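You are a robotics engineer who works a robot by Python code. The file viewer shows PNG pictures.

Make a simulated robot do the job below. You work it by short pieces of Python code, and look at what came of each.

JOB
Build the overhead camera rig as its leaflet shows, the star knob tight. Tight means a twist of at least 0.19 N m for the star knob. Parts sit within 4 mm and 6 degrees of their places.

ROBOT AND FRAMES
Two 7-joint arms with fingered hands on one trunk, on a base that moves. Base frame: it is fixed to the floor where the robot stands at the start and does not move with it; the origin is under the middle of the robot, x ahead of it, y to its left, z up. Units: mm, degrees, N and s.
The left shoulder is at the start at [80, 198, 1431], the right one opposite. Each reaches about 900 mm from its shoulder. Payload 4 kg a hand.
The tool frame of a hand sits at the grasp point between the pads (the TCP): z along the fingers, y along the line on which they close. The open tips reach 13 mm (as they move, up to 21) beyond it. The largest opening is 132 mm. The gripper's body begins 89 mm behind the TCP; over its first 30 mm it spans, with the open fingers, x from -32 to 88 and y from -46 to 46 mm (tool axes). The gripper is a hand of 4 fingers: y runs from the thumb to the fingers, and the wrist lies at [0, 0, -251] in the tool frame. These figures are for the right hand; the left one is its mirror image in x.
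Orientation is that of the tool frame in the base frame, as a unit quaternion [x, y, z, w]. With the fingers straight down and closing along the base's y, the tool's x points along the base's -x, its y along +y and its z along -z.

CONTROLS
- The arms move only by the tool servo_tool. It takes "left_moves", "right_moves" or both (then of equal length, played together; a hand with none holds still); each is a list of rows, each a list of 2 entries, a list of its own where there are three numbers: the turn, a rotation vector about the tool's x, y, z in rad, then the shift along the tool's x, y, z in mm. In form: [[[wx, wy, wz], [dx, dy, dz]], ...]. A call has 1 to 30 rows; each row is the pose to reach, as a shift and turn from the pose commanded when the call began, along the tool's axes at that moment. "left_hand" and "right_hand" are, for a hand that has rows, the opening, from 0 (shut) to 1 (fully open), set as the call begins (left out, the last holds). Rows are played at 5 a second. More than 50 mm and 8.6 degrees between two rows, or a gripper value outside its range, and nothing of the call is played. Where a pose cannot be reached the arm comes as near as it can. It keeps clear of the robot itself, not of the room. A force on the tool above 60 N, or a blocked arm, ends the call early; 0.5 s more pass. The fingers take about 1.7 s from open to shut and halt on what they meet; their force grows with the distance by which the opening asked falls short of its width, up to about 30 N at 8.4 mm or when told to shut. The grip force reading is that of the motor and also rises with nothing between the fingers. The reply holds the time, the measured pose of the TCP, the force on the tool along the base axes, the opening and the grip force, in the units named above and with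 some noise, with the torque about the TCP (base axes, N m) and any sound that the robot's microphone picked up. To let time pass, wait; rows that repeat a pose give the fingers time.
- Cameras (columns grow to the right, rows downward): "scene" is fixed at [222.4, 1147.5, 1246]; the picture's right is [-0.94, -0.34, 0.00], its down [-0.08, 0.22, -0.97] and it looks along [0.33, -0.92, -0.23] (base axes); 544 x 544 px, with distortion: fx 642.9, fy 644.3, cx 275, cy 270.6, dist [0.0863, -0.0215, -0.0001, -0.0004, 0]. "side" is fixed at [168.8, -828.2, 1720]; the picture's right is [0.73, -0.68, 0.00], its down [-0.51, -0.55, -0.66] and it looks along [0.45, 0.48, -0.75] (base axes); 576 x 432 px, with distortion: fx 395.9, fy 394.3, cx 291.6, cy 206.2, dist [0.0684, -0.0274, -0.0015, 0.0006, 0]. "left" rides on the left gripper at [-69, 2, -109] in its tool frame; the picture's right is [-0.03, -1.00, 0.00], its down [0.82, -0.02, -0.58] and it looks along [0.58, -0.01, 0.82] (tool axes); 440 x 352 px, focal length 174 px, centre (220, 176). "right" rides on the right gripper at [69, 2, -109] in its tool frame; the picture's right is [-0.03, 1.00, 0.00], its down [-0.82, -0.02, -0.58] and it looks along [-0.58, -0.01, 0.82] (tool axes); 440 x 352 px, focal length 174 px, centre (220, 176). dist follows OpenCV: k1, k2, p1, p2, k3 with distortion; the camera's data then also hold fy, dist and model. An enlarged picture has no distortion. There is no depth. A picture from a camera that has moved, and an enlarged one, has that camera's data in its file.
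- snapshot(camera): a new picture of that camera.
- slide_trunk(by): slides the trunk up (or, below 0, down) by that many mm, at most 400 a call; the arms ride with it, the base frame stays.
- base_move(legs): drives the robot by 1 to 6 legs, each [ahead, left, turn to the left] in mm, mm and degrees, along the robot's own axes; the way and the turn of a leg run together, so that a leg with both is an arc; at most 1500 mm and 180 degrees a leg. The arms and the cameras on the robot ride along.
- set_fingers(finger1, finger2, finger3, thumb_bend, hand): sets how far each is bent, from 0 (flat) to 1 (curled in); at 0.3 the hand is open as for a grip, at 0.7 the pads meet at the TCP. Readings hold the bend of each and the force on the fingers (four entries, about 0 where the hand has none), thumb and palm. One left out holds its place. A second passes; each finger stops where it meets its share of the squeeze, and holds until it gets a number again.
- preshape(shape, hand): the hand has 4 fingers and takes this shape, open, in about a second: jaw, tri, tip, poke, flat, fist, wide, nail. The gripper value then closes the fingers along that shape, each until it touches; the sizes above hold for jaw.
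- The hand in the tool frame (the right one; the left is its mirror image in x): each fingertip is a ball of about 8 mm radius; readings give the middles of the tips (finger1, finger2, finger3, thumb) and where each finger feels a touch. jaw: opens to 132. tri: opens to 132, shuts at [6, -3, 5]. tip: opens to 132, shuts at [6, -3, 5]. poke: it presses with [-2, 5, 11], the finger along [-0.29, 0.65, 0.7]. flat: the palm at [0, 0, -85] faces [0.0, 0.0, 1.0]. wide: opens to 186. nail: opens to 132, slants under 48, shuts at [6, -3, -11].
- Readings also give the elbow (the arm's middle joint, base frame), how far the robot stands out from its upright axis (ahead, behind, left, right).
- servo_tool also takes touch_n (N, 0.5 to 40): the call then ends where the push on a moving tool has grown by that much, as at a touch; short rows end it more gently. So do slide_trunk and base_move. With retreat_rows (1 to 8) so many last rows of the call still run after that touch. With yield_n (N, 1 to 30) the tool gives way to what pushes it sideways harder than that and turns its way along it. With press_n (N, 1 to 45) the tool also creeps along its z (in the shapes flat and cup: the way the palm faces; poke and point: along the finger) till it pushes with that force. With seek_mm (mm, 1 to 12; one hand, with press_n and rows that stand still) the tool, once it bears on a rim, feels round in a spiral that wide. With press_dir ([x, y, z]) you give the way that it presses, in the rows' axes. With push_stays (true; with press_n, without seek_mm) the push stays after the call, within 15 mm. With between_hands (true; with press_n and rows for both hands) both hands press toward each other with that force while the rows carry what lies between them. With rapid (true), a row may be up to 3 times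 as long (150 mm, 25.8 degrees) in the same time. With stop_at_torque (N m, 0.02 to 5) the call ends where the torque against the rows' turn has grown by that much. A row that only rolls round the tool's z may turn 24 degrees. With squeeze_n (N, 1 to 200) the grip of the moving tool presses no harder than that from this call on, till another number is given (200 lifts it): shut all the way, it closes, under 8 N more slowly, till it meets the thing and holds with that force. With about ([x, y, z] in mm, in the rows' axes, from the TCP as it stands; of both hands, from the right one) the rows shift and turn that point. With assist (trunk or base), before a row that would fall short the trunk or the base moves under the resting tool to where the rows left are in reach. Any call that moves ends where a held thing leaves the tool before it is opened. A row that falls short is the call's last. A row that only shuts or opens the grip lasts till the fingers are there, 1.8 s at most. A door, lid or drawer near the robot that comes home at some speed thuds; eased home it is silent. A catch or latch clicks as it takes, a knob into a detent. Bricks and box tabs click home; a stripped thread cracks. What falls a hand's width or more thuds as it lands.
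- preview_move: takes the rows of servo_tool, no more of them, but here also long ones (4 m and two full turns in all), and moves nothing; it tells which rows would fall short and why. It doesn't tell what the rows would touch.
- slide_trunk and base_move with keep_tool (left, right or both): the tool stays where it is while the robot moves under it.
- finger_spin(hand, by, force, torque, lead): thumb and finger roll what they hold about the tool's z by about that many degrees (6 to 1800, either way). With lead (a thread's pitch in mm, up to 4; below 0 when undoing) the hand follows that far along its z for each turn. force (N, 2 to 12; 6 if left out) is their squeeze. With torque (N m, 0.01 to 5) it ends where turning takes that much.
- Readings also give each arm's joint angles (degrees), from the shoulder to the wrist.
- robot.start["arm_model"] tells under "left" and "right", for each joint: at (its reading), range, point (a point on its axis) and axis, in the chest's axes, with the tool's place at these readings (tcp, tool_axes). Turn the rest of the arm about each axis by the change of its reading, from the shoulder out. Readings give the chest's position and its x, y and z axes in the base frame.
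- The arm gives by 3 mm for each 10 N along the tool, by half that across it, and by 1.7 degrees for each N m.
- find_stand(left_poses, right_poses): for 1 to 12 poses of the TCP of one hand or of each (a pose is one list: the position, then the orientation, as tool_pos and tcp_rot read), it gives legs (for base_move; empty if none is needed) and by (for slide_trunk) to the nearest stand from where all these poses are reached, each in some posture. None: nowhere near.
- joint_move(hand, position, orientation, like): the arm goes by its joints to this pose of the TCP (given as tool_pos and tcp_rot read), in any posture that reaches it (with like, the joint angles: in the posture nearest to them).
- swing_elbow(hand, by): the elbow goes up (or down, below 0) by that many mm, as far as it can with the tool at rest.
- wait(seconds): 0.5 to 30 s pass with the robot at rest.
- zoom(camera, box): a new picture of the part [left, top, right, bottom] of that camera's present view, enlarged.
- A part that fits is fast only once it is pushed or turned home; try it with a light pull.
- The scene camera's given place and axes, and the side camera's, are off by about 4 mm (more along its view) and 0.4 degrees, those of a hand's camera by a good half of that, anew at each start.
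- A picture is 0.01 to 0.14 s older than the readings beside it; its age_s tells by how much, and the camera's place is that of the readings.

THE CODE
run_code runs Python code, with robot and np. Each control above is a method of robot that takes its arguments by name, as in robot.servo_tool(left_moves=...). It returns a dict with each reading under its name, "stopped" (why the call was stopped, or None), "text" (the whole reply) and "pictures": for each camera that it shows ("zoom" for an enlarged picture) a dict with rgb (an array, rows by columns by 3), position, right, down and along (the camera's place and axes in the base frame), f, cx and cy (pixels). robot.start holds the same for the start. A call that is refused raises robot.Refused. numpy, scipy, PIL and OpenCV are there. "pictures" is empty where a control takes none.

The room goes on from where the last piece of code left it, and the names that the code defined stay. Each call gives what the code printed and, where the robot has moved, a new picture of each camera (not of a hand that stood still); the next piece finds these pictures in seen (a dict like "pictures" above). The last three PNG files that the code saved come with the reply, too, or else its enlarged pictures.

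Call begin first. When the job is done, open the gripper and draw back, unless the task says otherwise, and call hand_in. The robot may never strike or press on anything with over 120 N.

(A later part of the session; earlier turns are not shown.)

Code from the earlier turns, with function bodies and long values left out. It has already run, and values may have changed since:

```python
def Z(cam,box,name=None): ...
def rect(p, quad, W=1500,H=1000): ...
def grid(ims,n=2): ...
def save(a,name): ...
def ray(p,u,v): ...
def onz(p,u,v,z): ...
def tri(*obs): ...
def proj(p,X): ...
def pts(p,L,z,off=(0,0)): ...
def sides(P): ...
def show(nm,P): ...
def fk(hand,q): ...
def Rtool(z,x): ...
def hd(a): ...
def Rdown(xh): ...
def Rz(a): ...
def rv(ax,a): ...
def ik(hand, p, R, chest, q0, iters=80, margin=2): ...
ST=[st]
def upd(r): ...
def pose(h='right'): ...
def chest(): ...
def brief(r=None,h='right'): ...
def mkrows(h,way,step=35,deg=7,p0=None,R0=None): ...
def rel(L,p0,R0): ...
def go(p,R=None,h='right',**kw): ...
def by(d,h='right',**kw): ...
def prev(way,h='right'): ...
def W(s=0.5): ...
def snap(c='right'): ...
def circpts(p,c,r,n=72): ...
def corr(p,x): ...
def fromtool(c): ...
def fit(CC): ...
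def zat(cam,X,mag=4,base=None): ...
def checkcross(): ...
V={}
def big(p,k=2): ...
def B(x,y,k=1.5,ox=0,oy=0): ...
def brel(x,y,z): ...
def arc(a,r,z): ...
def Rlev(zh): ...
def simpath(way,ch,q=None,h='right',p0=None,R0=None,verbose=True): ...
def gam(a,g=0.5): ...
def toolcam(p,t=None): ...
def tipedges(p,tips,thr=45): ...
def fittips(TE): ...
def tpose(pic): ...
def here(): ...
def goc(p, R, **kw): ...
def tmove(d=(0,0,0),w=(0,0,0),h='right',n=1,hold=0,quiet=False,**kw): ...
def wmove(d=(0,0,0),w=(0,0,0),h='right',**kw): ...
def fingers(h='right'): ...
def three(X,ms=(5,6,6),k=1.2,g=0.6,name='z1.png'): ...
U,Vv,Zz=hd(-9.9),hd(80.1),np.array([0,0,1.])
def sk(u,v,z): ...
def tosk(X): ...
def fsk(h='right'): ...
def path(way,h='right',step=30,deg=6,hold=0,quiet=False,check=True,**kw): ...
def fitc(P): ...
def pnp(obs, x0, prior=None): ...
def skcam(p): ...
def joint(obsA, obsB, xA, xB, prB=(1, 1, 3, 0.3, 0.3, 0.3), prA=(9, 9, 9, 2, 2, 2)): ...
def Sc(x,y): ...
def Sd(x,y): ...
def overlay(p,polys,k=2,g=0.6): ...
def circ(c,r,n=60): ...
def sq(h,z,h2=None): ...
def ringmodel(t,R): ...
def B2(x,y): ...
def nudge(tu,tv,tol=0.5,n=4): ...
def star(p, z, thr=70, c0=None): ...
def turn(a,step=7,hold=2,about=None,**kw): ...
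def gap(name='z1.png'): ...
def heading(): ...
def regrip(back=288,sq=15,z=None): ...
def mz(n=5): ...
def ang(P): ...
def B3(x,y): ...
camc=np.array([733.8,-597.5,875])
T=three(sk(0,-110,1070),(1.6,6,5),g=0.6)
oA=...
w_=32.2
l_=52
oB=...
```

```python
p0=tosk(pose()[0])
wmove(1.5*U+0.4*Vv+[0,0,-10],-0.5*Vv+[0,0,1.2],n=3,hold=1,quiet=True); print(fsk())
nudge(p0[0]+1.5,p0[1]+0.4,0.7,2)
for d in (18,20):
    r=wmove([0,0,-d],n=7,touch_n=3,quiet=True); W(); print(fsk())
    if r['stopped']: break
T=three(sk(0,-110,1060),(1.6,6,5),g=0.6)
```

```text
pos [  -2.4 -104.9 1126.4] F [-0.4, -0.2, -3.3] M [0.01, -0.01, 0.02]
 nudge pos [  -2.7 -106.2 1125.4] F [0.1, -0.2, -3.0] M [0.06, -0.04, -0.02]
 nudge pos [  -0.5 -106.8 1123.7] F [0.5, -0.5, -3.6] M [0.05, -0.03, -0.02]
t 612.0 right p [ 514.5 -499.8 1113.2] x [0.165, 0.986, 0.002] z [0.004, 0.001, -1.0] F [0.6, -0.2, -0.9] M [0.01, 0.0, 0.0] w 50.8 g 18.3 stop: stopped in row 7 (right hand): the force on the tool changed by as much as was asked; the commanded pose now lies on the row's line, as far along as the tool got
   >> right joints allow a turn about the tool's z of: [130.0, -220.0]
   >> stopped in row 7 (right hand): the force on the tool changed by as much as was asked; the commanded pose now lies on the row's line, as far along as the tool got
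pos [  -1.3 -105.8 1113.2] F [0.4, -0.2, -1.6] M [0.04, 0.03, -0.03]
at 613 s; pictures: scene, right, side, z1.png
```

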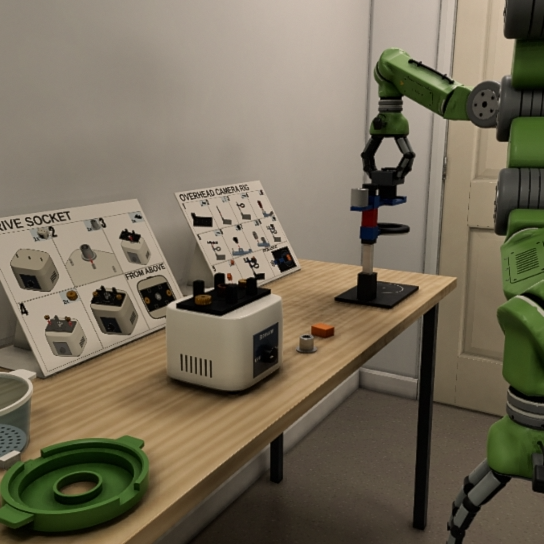

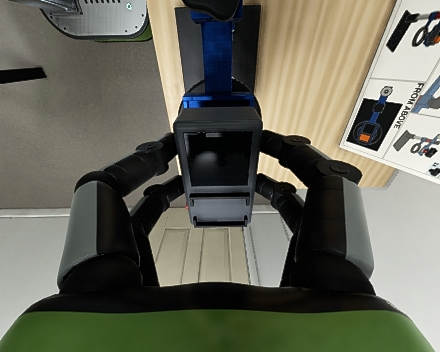

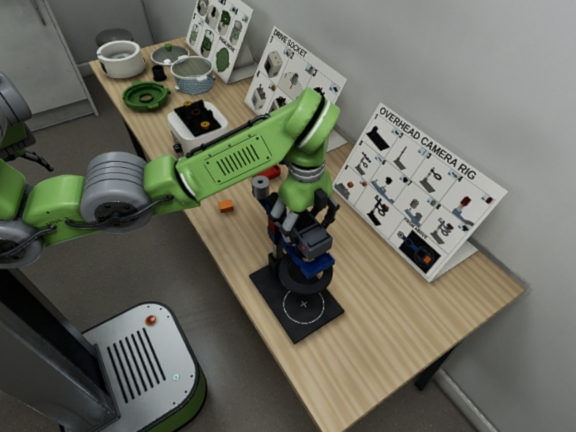

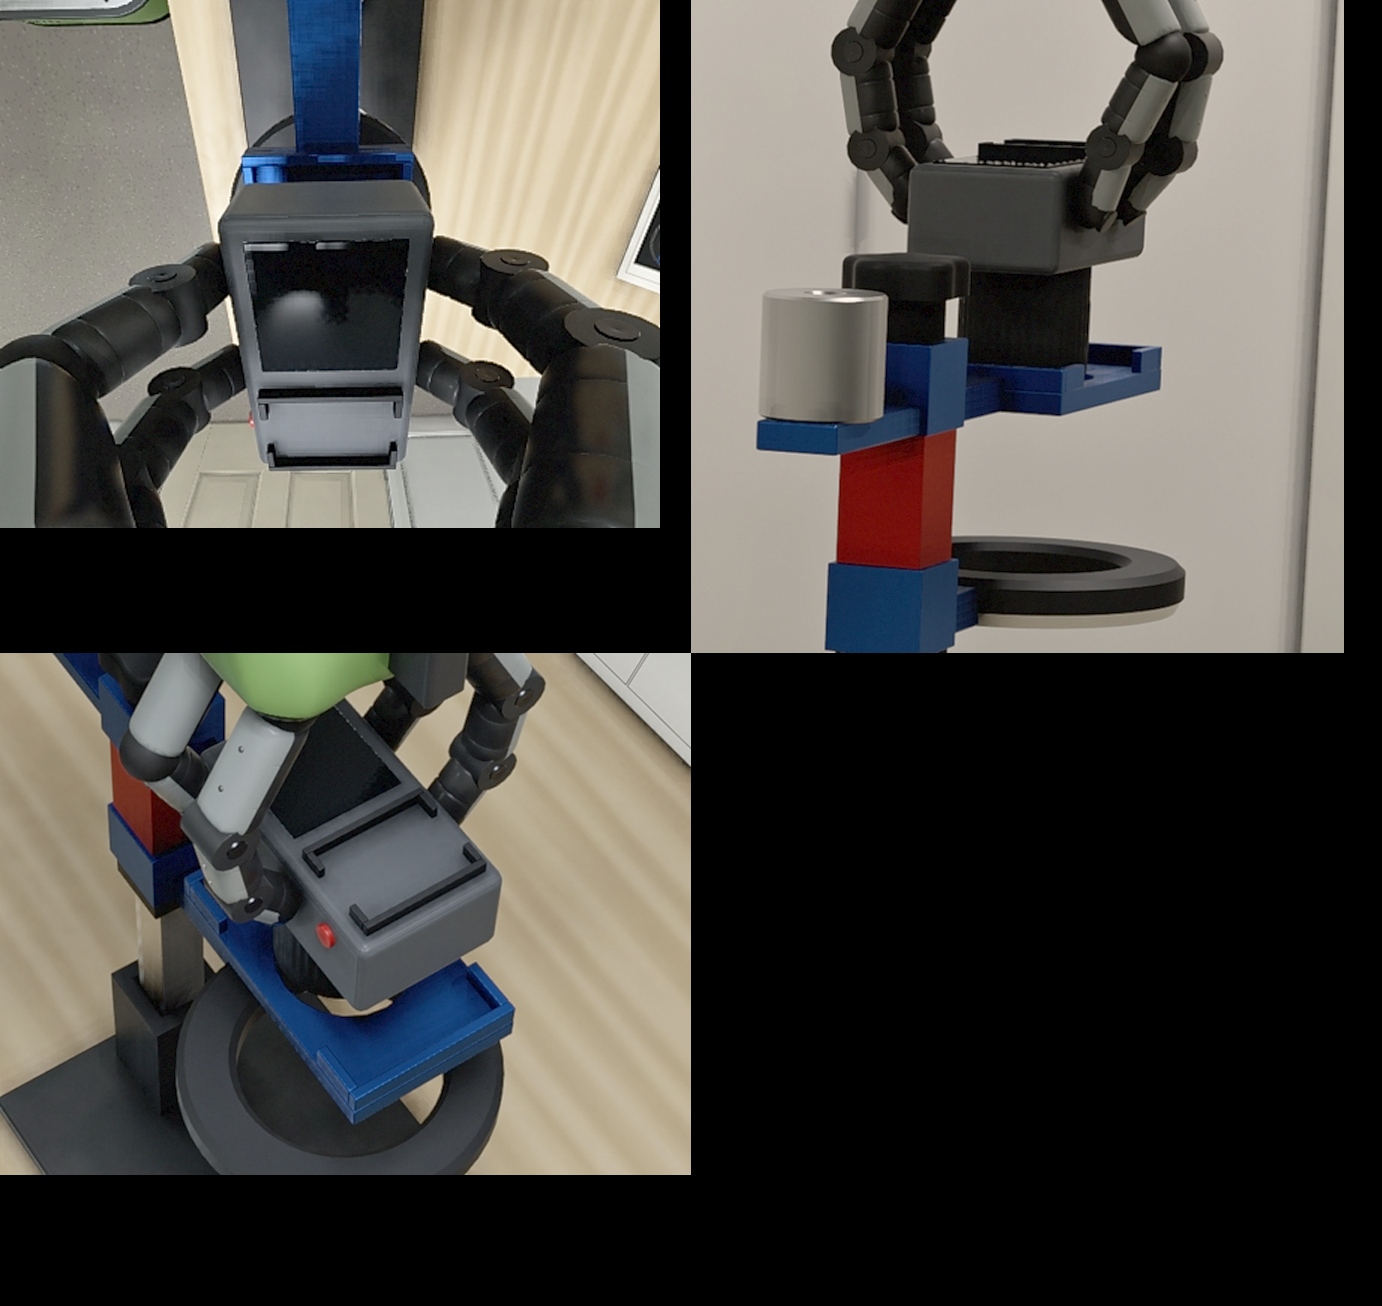

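```python
wmove([0,0,5],n=2,hold=1,quiet=True); W(); print(fsk())
T=three(sk(0,-119,1050),(2,10,9),g=0.45)
```

```text
pos [  -0.4 -105.2 1118.4] F [-0.0, -0.2, -3.2] M [0.04, -0.01, 0.0]
at 614 s; pictures: scene, right, side, z1.png
```

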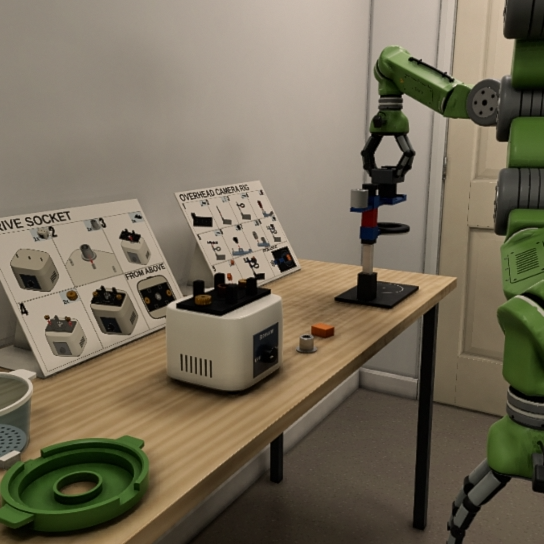

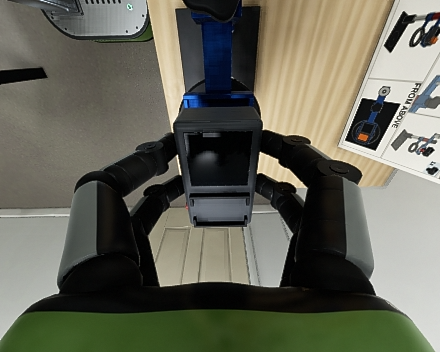

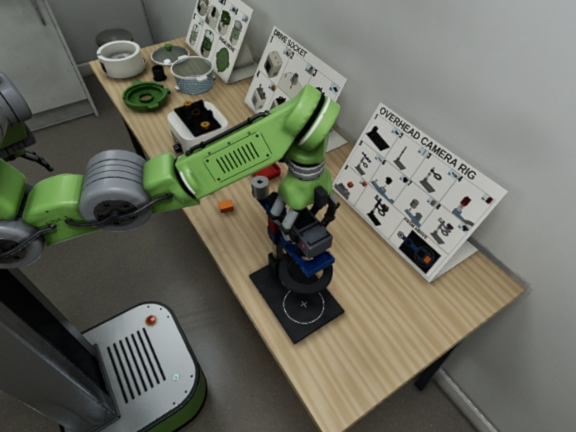

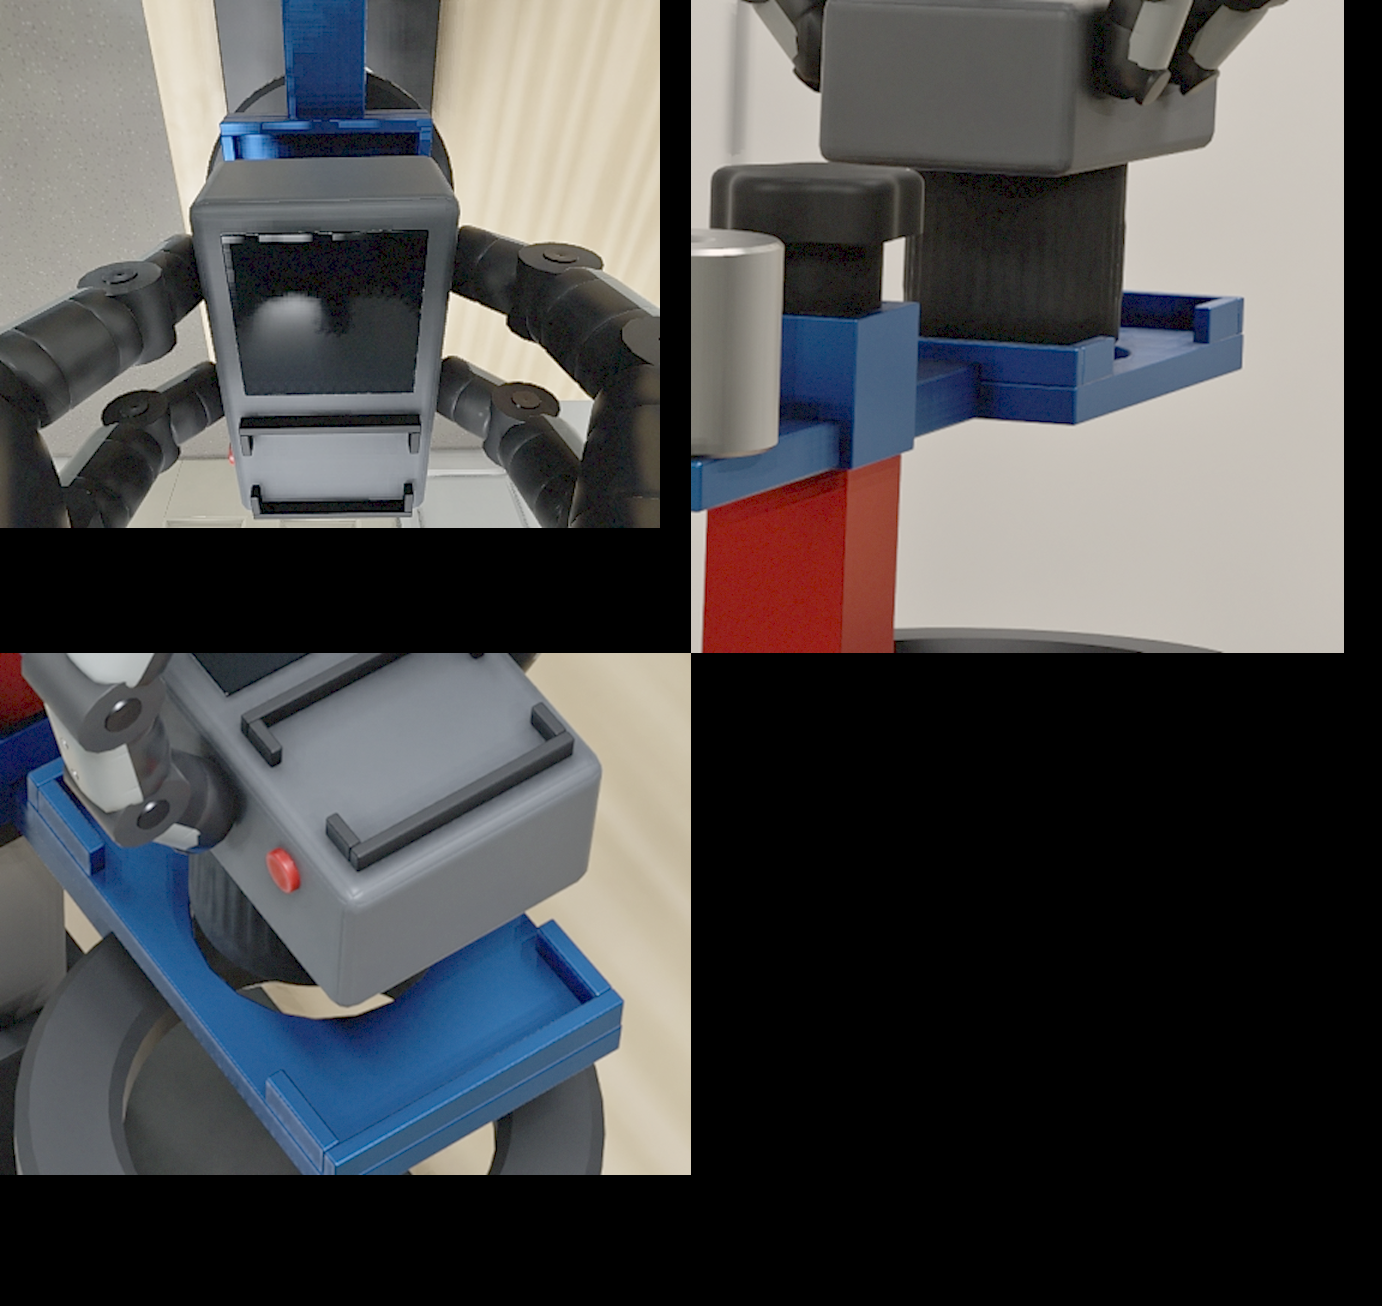

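```python
nudge(-0.4,-108.3,0.6,4)
for d in (12,16):
    r=wmove([0,0,-d],n=7,touch_n=3,quiet=True); W(); print(fsk())
    if r['stopped']: break
T=three(sk(0,-119,1055),(2,8,6.5),g=0.5)
```

```text
nudge pos [  -0.5 -108.4 1119.4] F [0.5, 0.1, -3.3] M [0.02, -0.01, 0.0]
pos [  -0.5 -108.8 1107.8] F [0.1, 0.3, -3.7] M [0.02, -0.02, 0.01]
pos [  -0.2 -108.8 1090.5] F [0.0, -0.2, -3.2] M [0.03, 0.01, 0.03]
at 619 s; pictures: scene, right, side, z1.png
```

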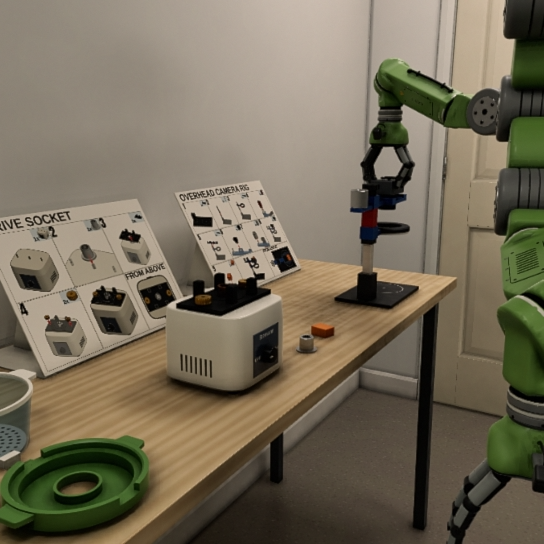

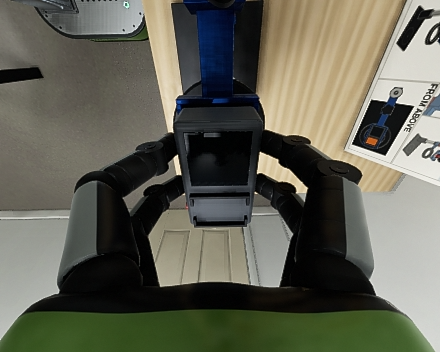

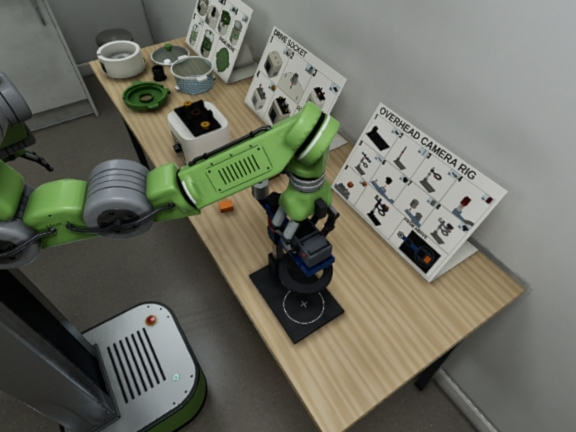

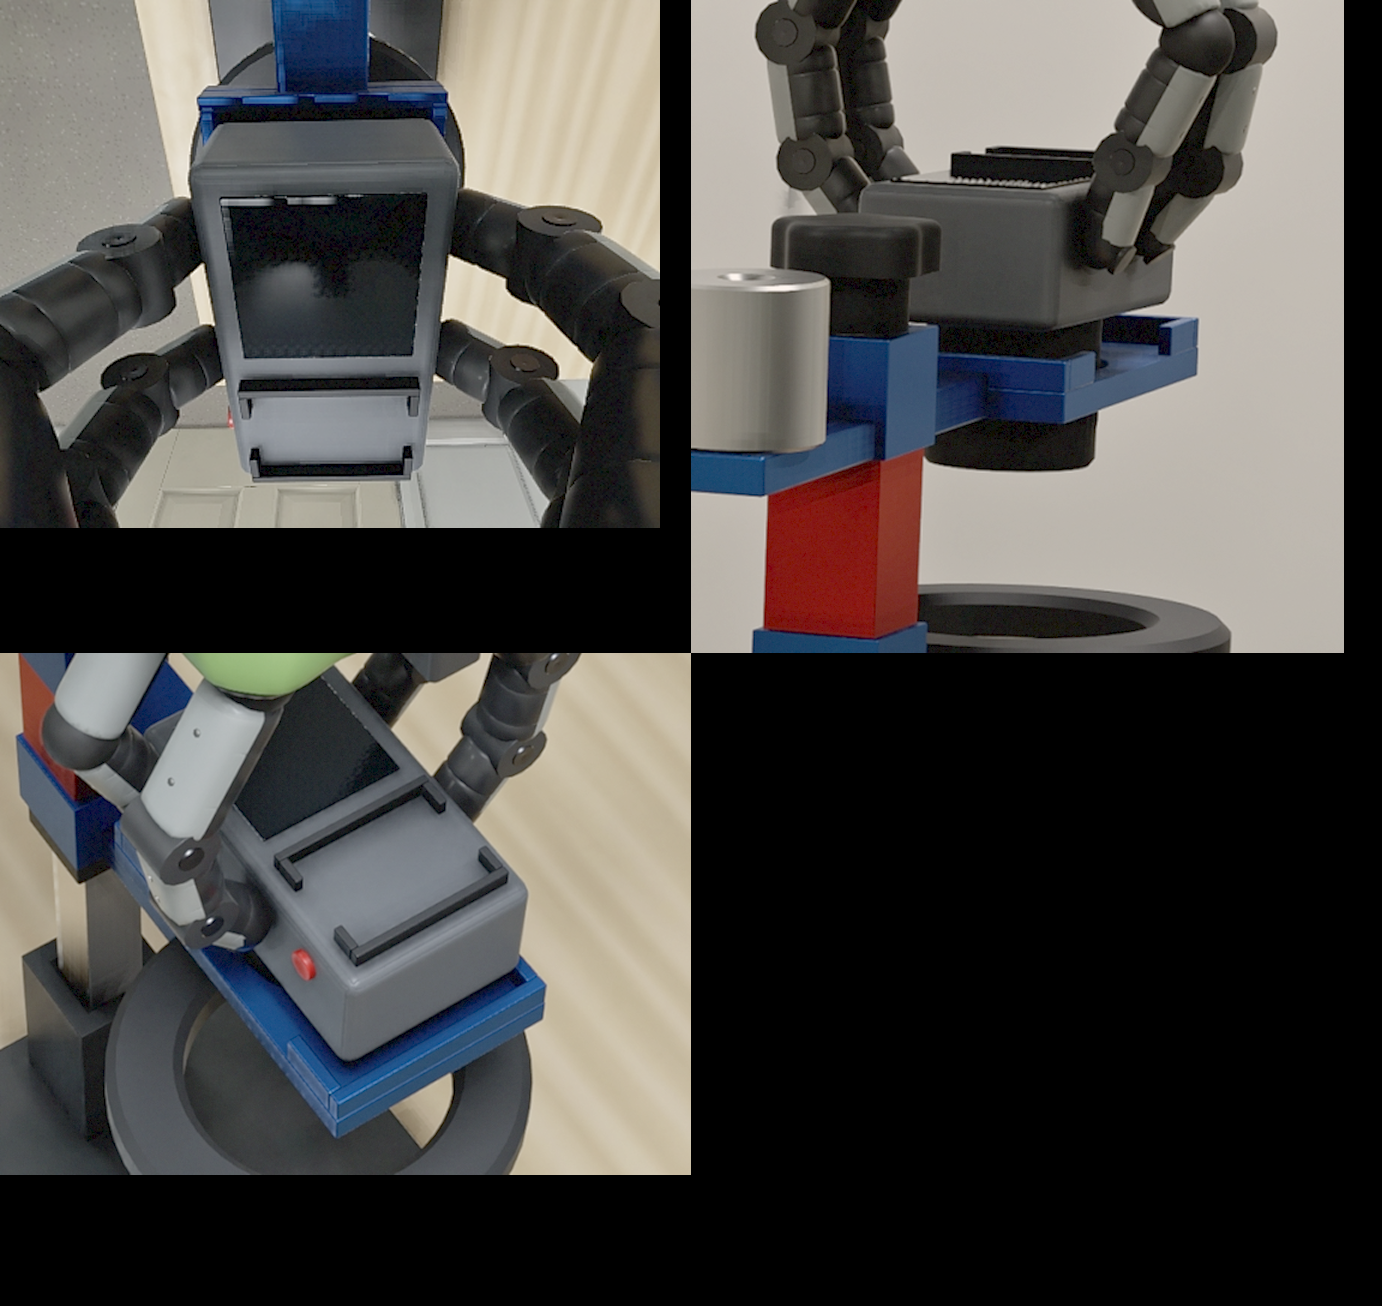

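```python
for d in (10,6,4):
    r=wmove([0,0,-d],n=7,touch_n=3,quiet=True); W(); print(fsk())
    if r['stopped'] or ST[0]['right_mean force'][2]>-0.5: break
T=three(sk(0,-119,1055),(2,8,6.5),g=0.5)
```

```text
t 621.1 right p [ 513.9 -502.4 1082.4] x [0.166, 0.986, 0.005] z [0.007, 0.004, -1.0] F [-0.1, 0.1, -0.6] M [0.13, 0.04, 0.04] w 50.8 g 18.0 stop: stopped in row 7 (right hand): the force on the tool changed by as much as was asked; the commanded pose now lies on the row's line, as far along as the tool got
   >> right joints allow a turn about the tool's z of: [140.0, -220.0]
   >> stopped in row 7 (right hand): the force on the tool changed by as much as was asked; the commanded pose now lies on the row's line, as far along as the tool got
pos [  -1.2 -108.7 1082.4] F [-0.4, 0.1, -1.1] M [0.1, -0.0, 0.0]
at 622 s; pictures: scene, right, side, z1.png
```

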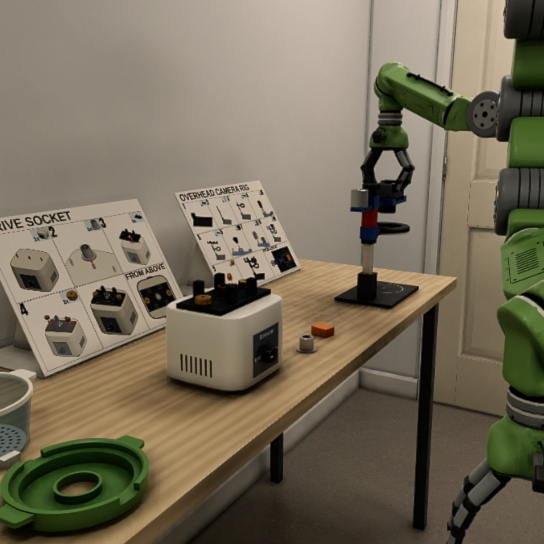

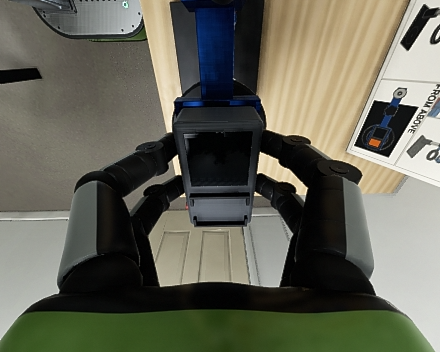

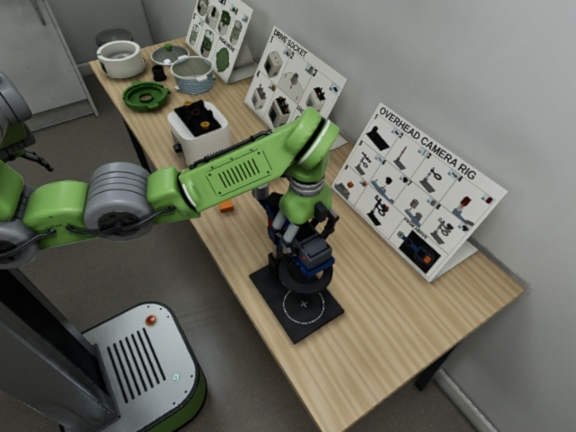

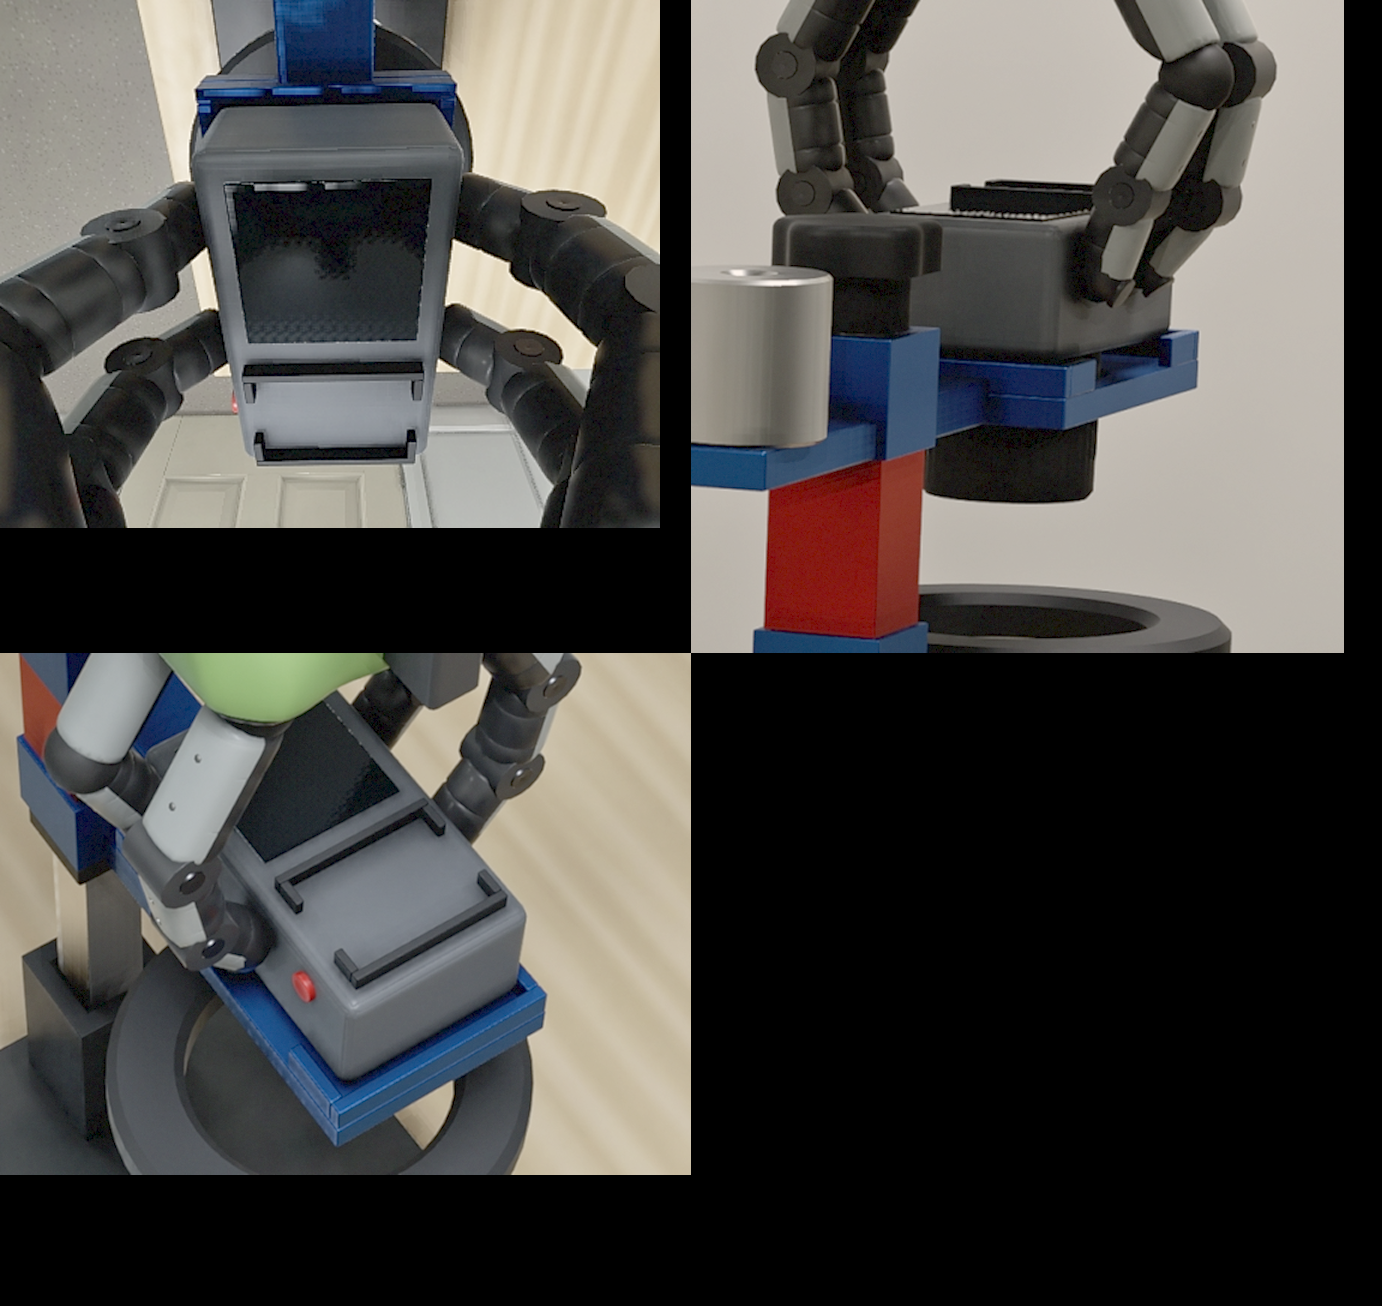

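```python
wmove([0,0,4],n=2,hold=1,quiet=True); print(fsk())
nudge(-0.9,-110.3,0.5,4)
for d in (8,5,3):
    r=wmove([0,0,-d],n=7,touch_n=3,quiet=True); W(); print(fsk())
    if r['stopped'] or ST[0]['right_mean force'][2]>-0.5: break
T=three(sk(0,-119,1055),(2,8,6.5),g=0.5)
```

```text
pos [  -0.2 -108.3 1087.2] F [-0.1, -0.3, -3.8] M [0.06, -0.02, 0.0]
 nudge pos [  -1.2 -109.9 1085.6] F [0.5, 0.1, -3.7] M [0.01, -0.02, -0.01]
pos [  -1.  -109.9 1078.2] F [-0.0, -0.0, -2.7] M [0.02, 0.02, 0.05]
pos [  -1.1 -111.  1074. ] F [-0.4, -1.0, -0.6] M [0.02, 0.03, -0.01]
pos [  -1.4 -110.5 1072.7] F [-0.5, -1.8, 2.6] M [0.08, 0.06, -0.02]
at 630 s; pictures: scene, right, side, z1.png
```

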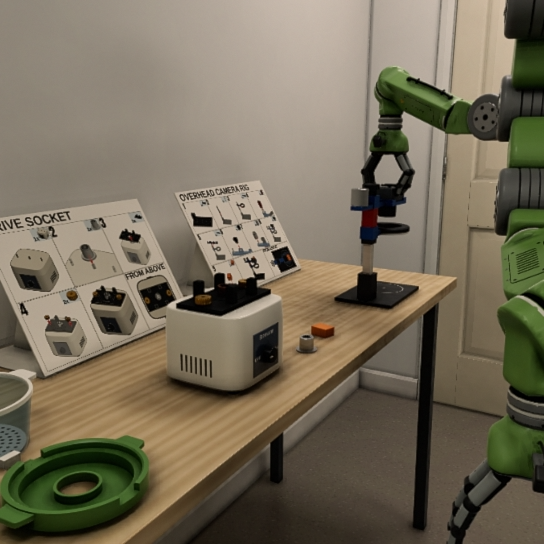

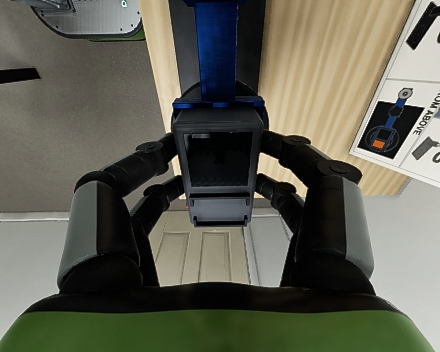

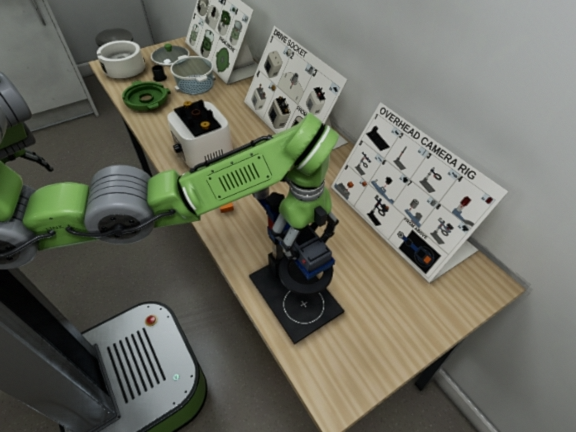

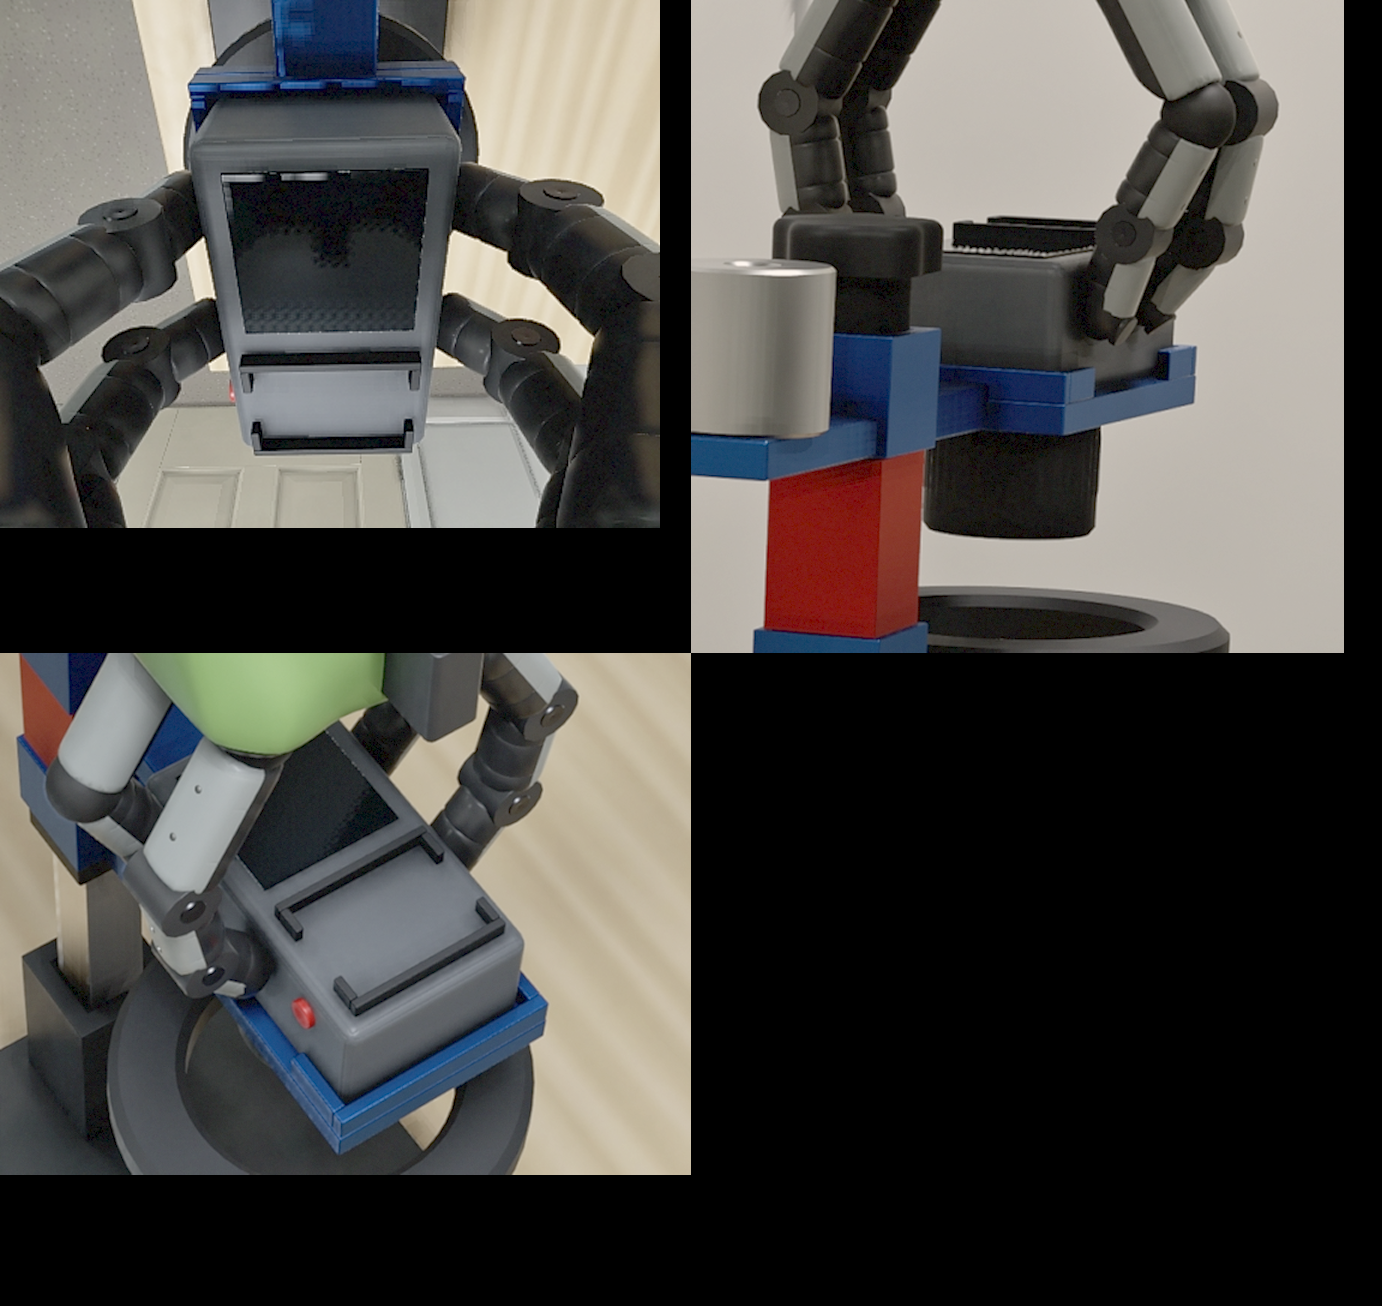

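```python
print(brief() if 'brief' in globals() else '')
print(fsk())
print(fingers())
```

```text
t 629.9 right p [ 513.5 -504.3 1072.7] x [0.165, 0.986, 0.005] z [0.007, 0.004, -1.0] F [-0.84, -1.66, 2.63] M [0.09, 0.05, -0.02] w 50.8 g 18.0 stop: None
None
pos [  -1.4 -110.5 1072.7] F [-0.5, -1.8, 2.6] M [0.08, 0.06, -0.02]
tips [[17.0, 33.1, 4.3], [-18.3, 31.9, 5.7], [-17.7, -33.4, 4.7], [18.2, -33.0, 5.4]] ff [15.7, 16.5, 16.4, 0.0, 16.0, 0.0] bend [0.55, 0.55, 0.55, 0.55] w 50.8
None
at 630 s; pictures: none, as the robot has not moved
```

```python
wmove((0,0,1.2),hold=2); fsk()
tmove(hold=6,right_hand=0.57); fsk(); fingers()
wmove((0,0,20),n=4,touch_n=5); fsk()
wmove((0,0,70),n=5); fsk()
o=three(sk(-1,-125,1070),(2.5,6,6))
```

```text
t 630.5 right p [ 513.3 -504.  1073.1] x [0.166, 0.986, 0.003] z [0.006, 0.002, -1.0] F [-0.16, -1.15, 0.68] M [0.09, 0.03, -0.01] w 50.8 g 18.3 stop: None
   >> right joints allow a turn about the tool's z of: [140.0, -220.0]
t 633.5 right p [ 514.5 -503.7 1071.8] x [0.166, 0.986, 0.002] z [0.007, 0.001, -1.0] F [0.16, -0.27, 0.02] M [-0.02, 0.02, -0.05] w 73.7 g 0.0 stop: None
   >> right joints allow a turn about the tool's z of: [140.0, -220.0]
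tips [[18.6, 45.3, 4.9], [-17.9, 45.4, 4.2], [-18.3, -45.2, 4.7], [18.2, -46.0, 5.4]] ff [0.0, 0.1, 0.0, 0.0, 0.0, 0.0] bend [0.47, 0.48, 0.48, 0.48] w 73.7
t 634.7 right p [ 514.7 -505.2 1092.1] x [0.168, 0.986, 0.0] z [0.003, -0.0, -1.0] F [0.3, -1.2, 0.1] M [0.03, 0.0, 0.0] w 73.7 g 0.0 stop: None
   >> right joints allow a turn about the tool's z of: [140.0, -220.0]
t 636.1 right p [ 514.  -503.3 1158.8] x [0.166, 0.986, -0.001] z [0.007, -0.002, -1.0] F [0.0, 0.3, 0.6] M [0.02, 0.0, -0.01] w 73.7 g 0.0 stop: None
   >> right joints allow a turn about the tool's z of: [120.0, -220.0]
at 636 s; pictures: scene, right, side, z1.png
```

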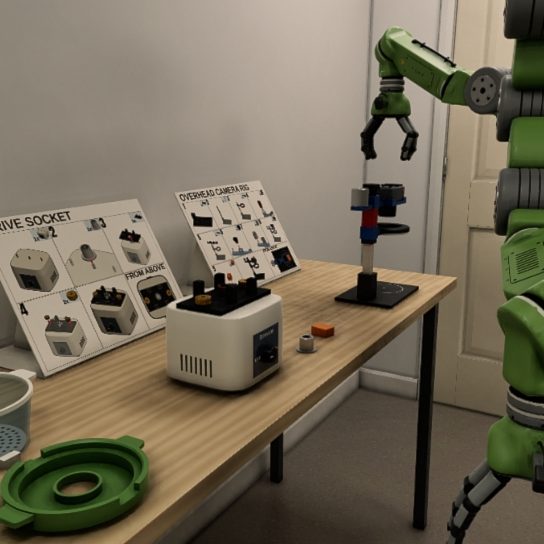

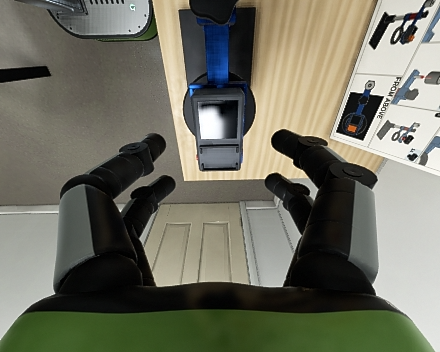

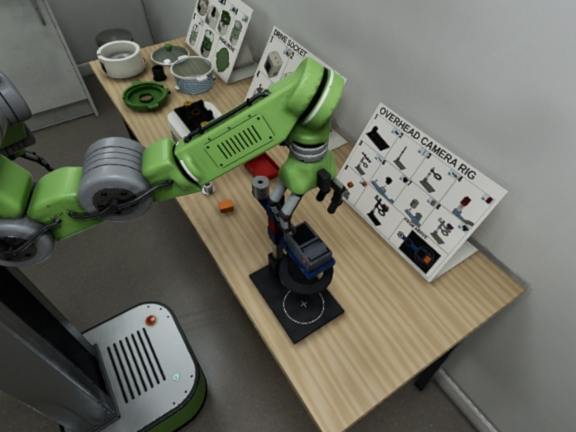

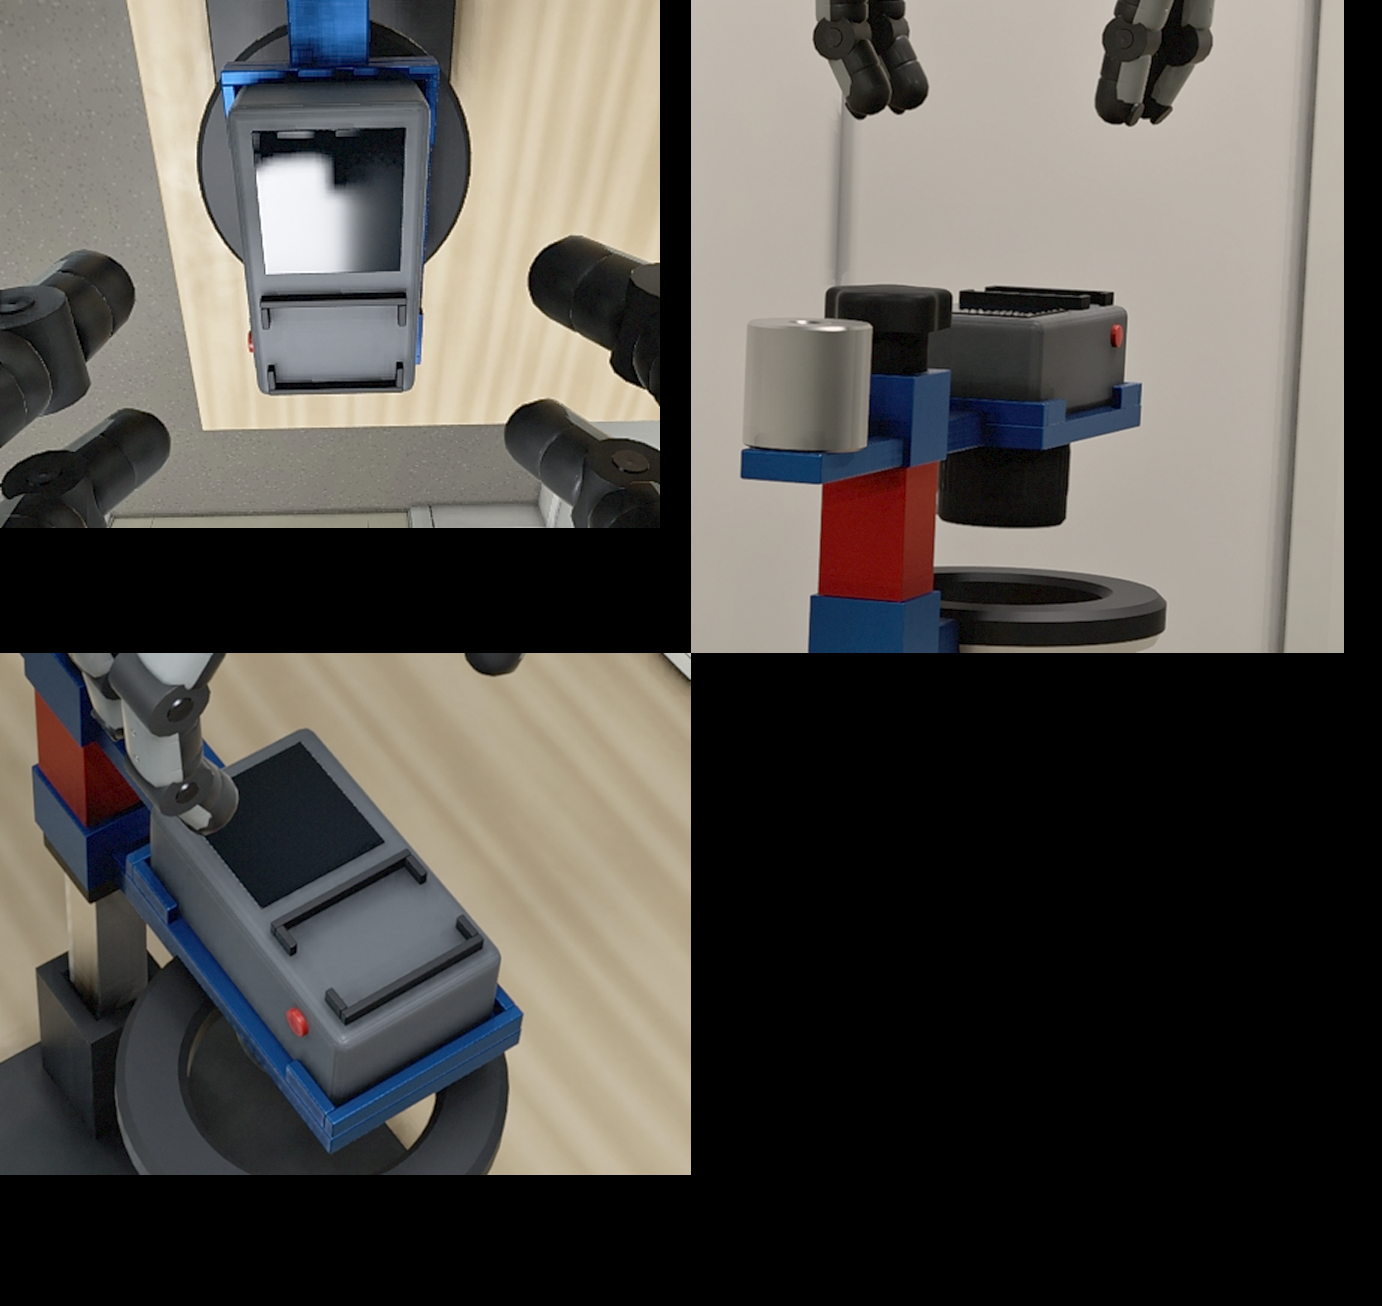

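```python
tr=three(sk(-1,-146,1080),(6,6,6),name='z1.png')
pz=Z('side',[330,165,480,280]); 
bb=snap('right'); pl=Z('right',[320,40,440,160])
save(grid([big(pz,1.5),big(pl,2)],2),'z2.png')
```

```text
at 636 s; pictures: z1.png, z2.png
```

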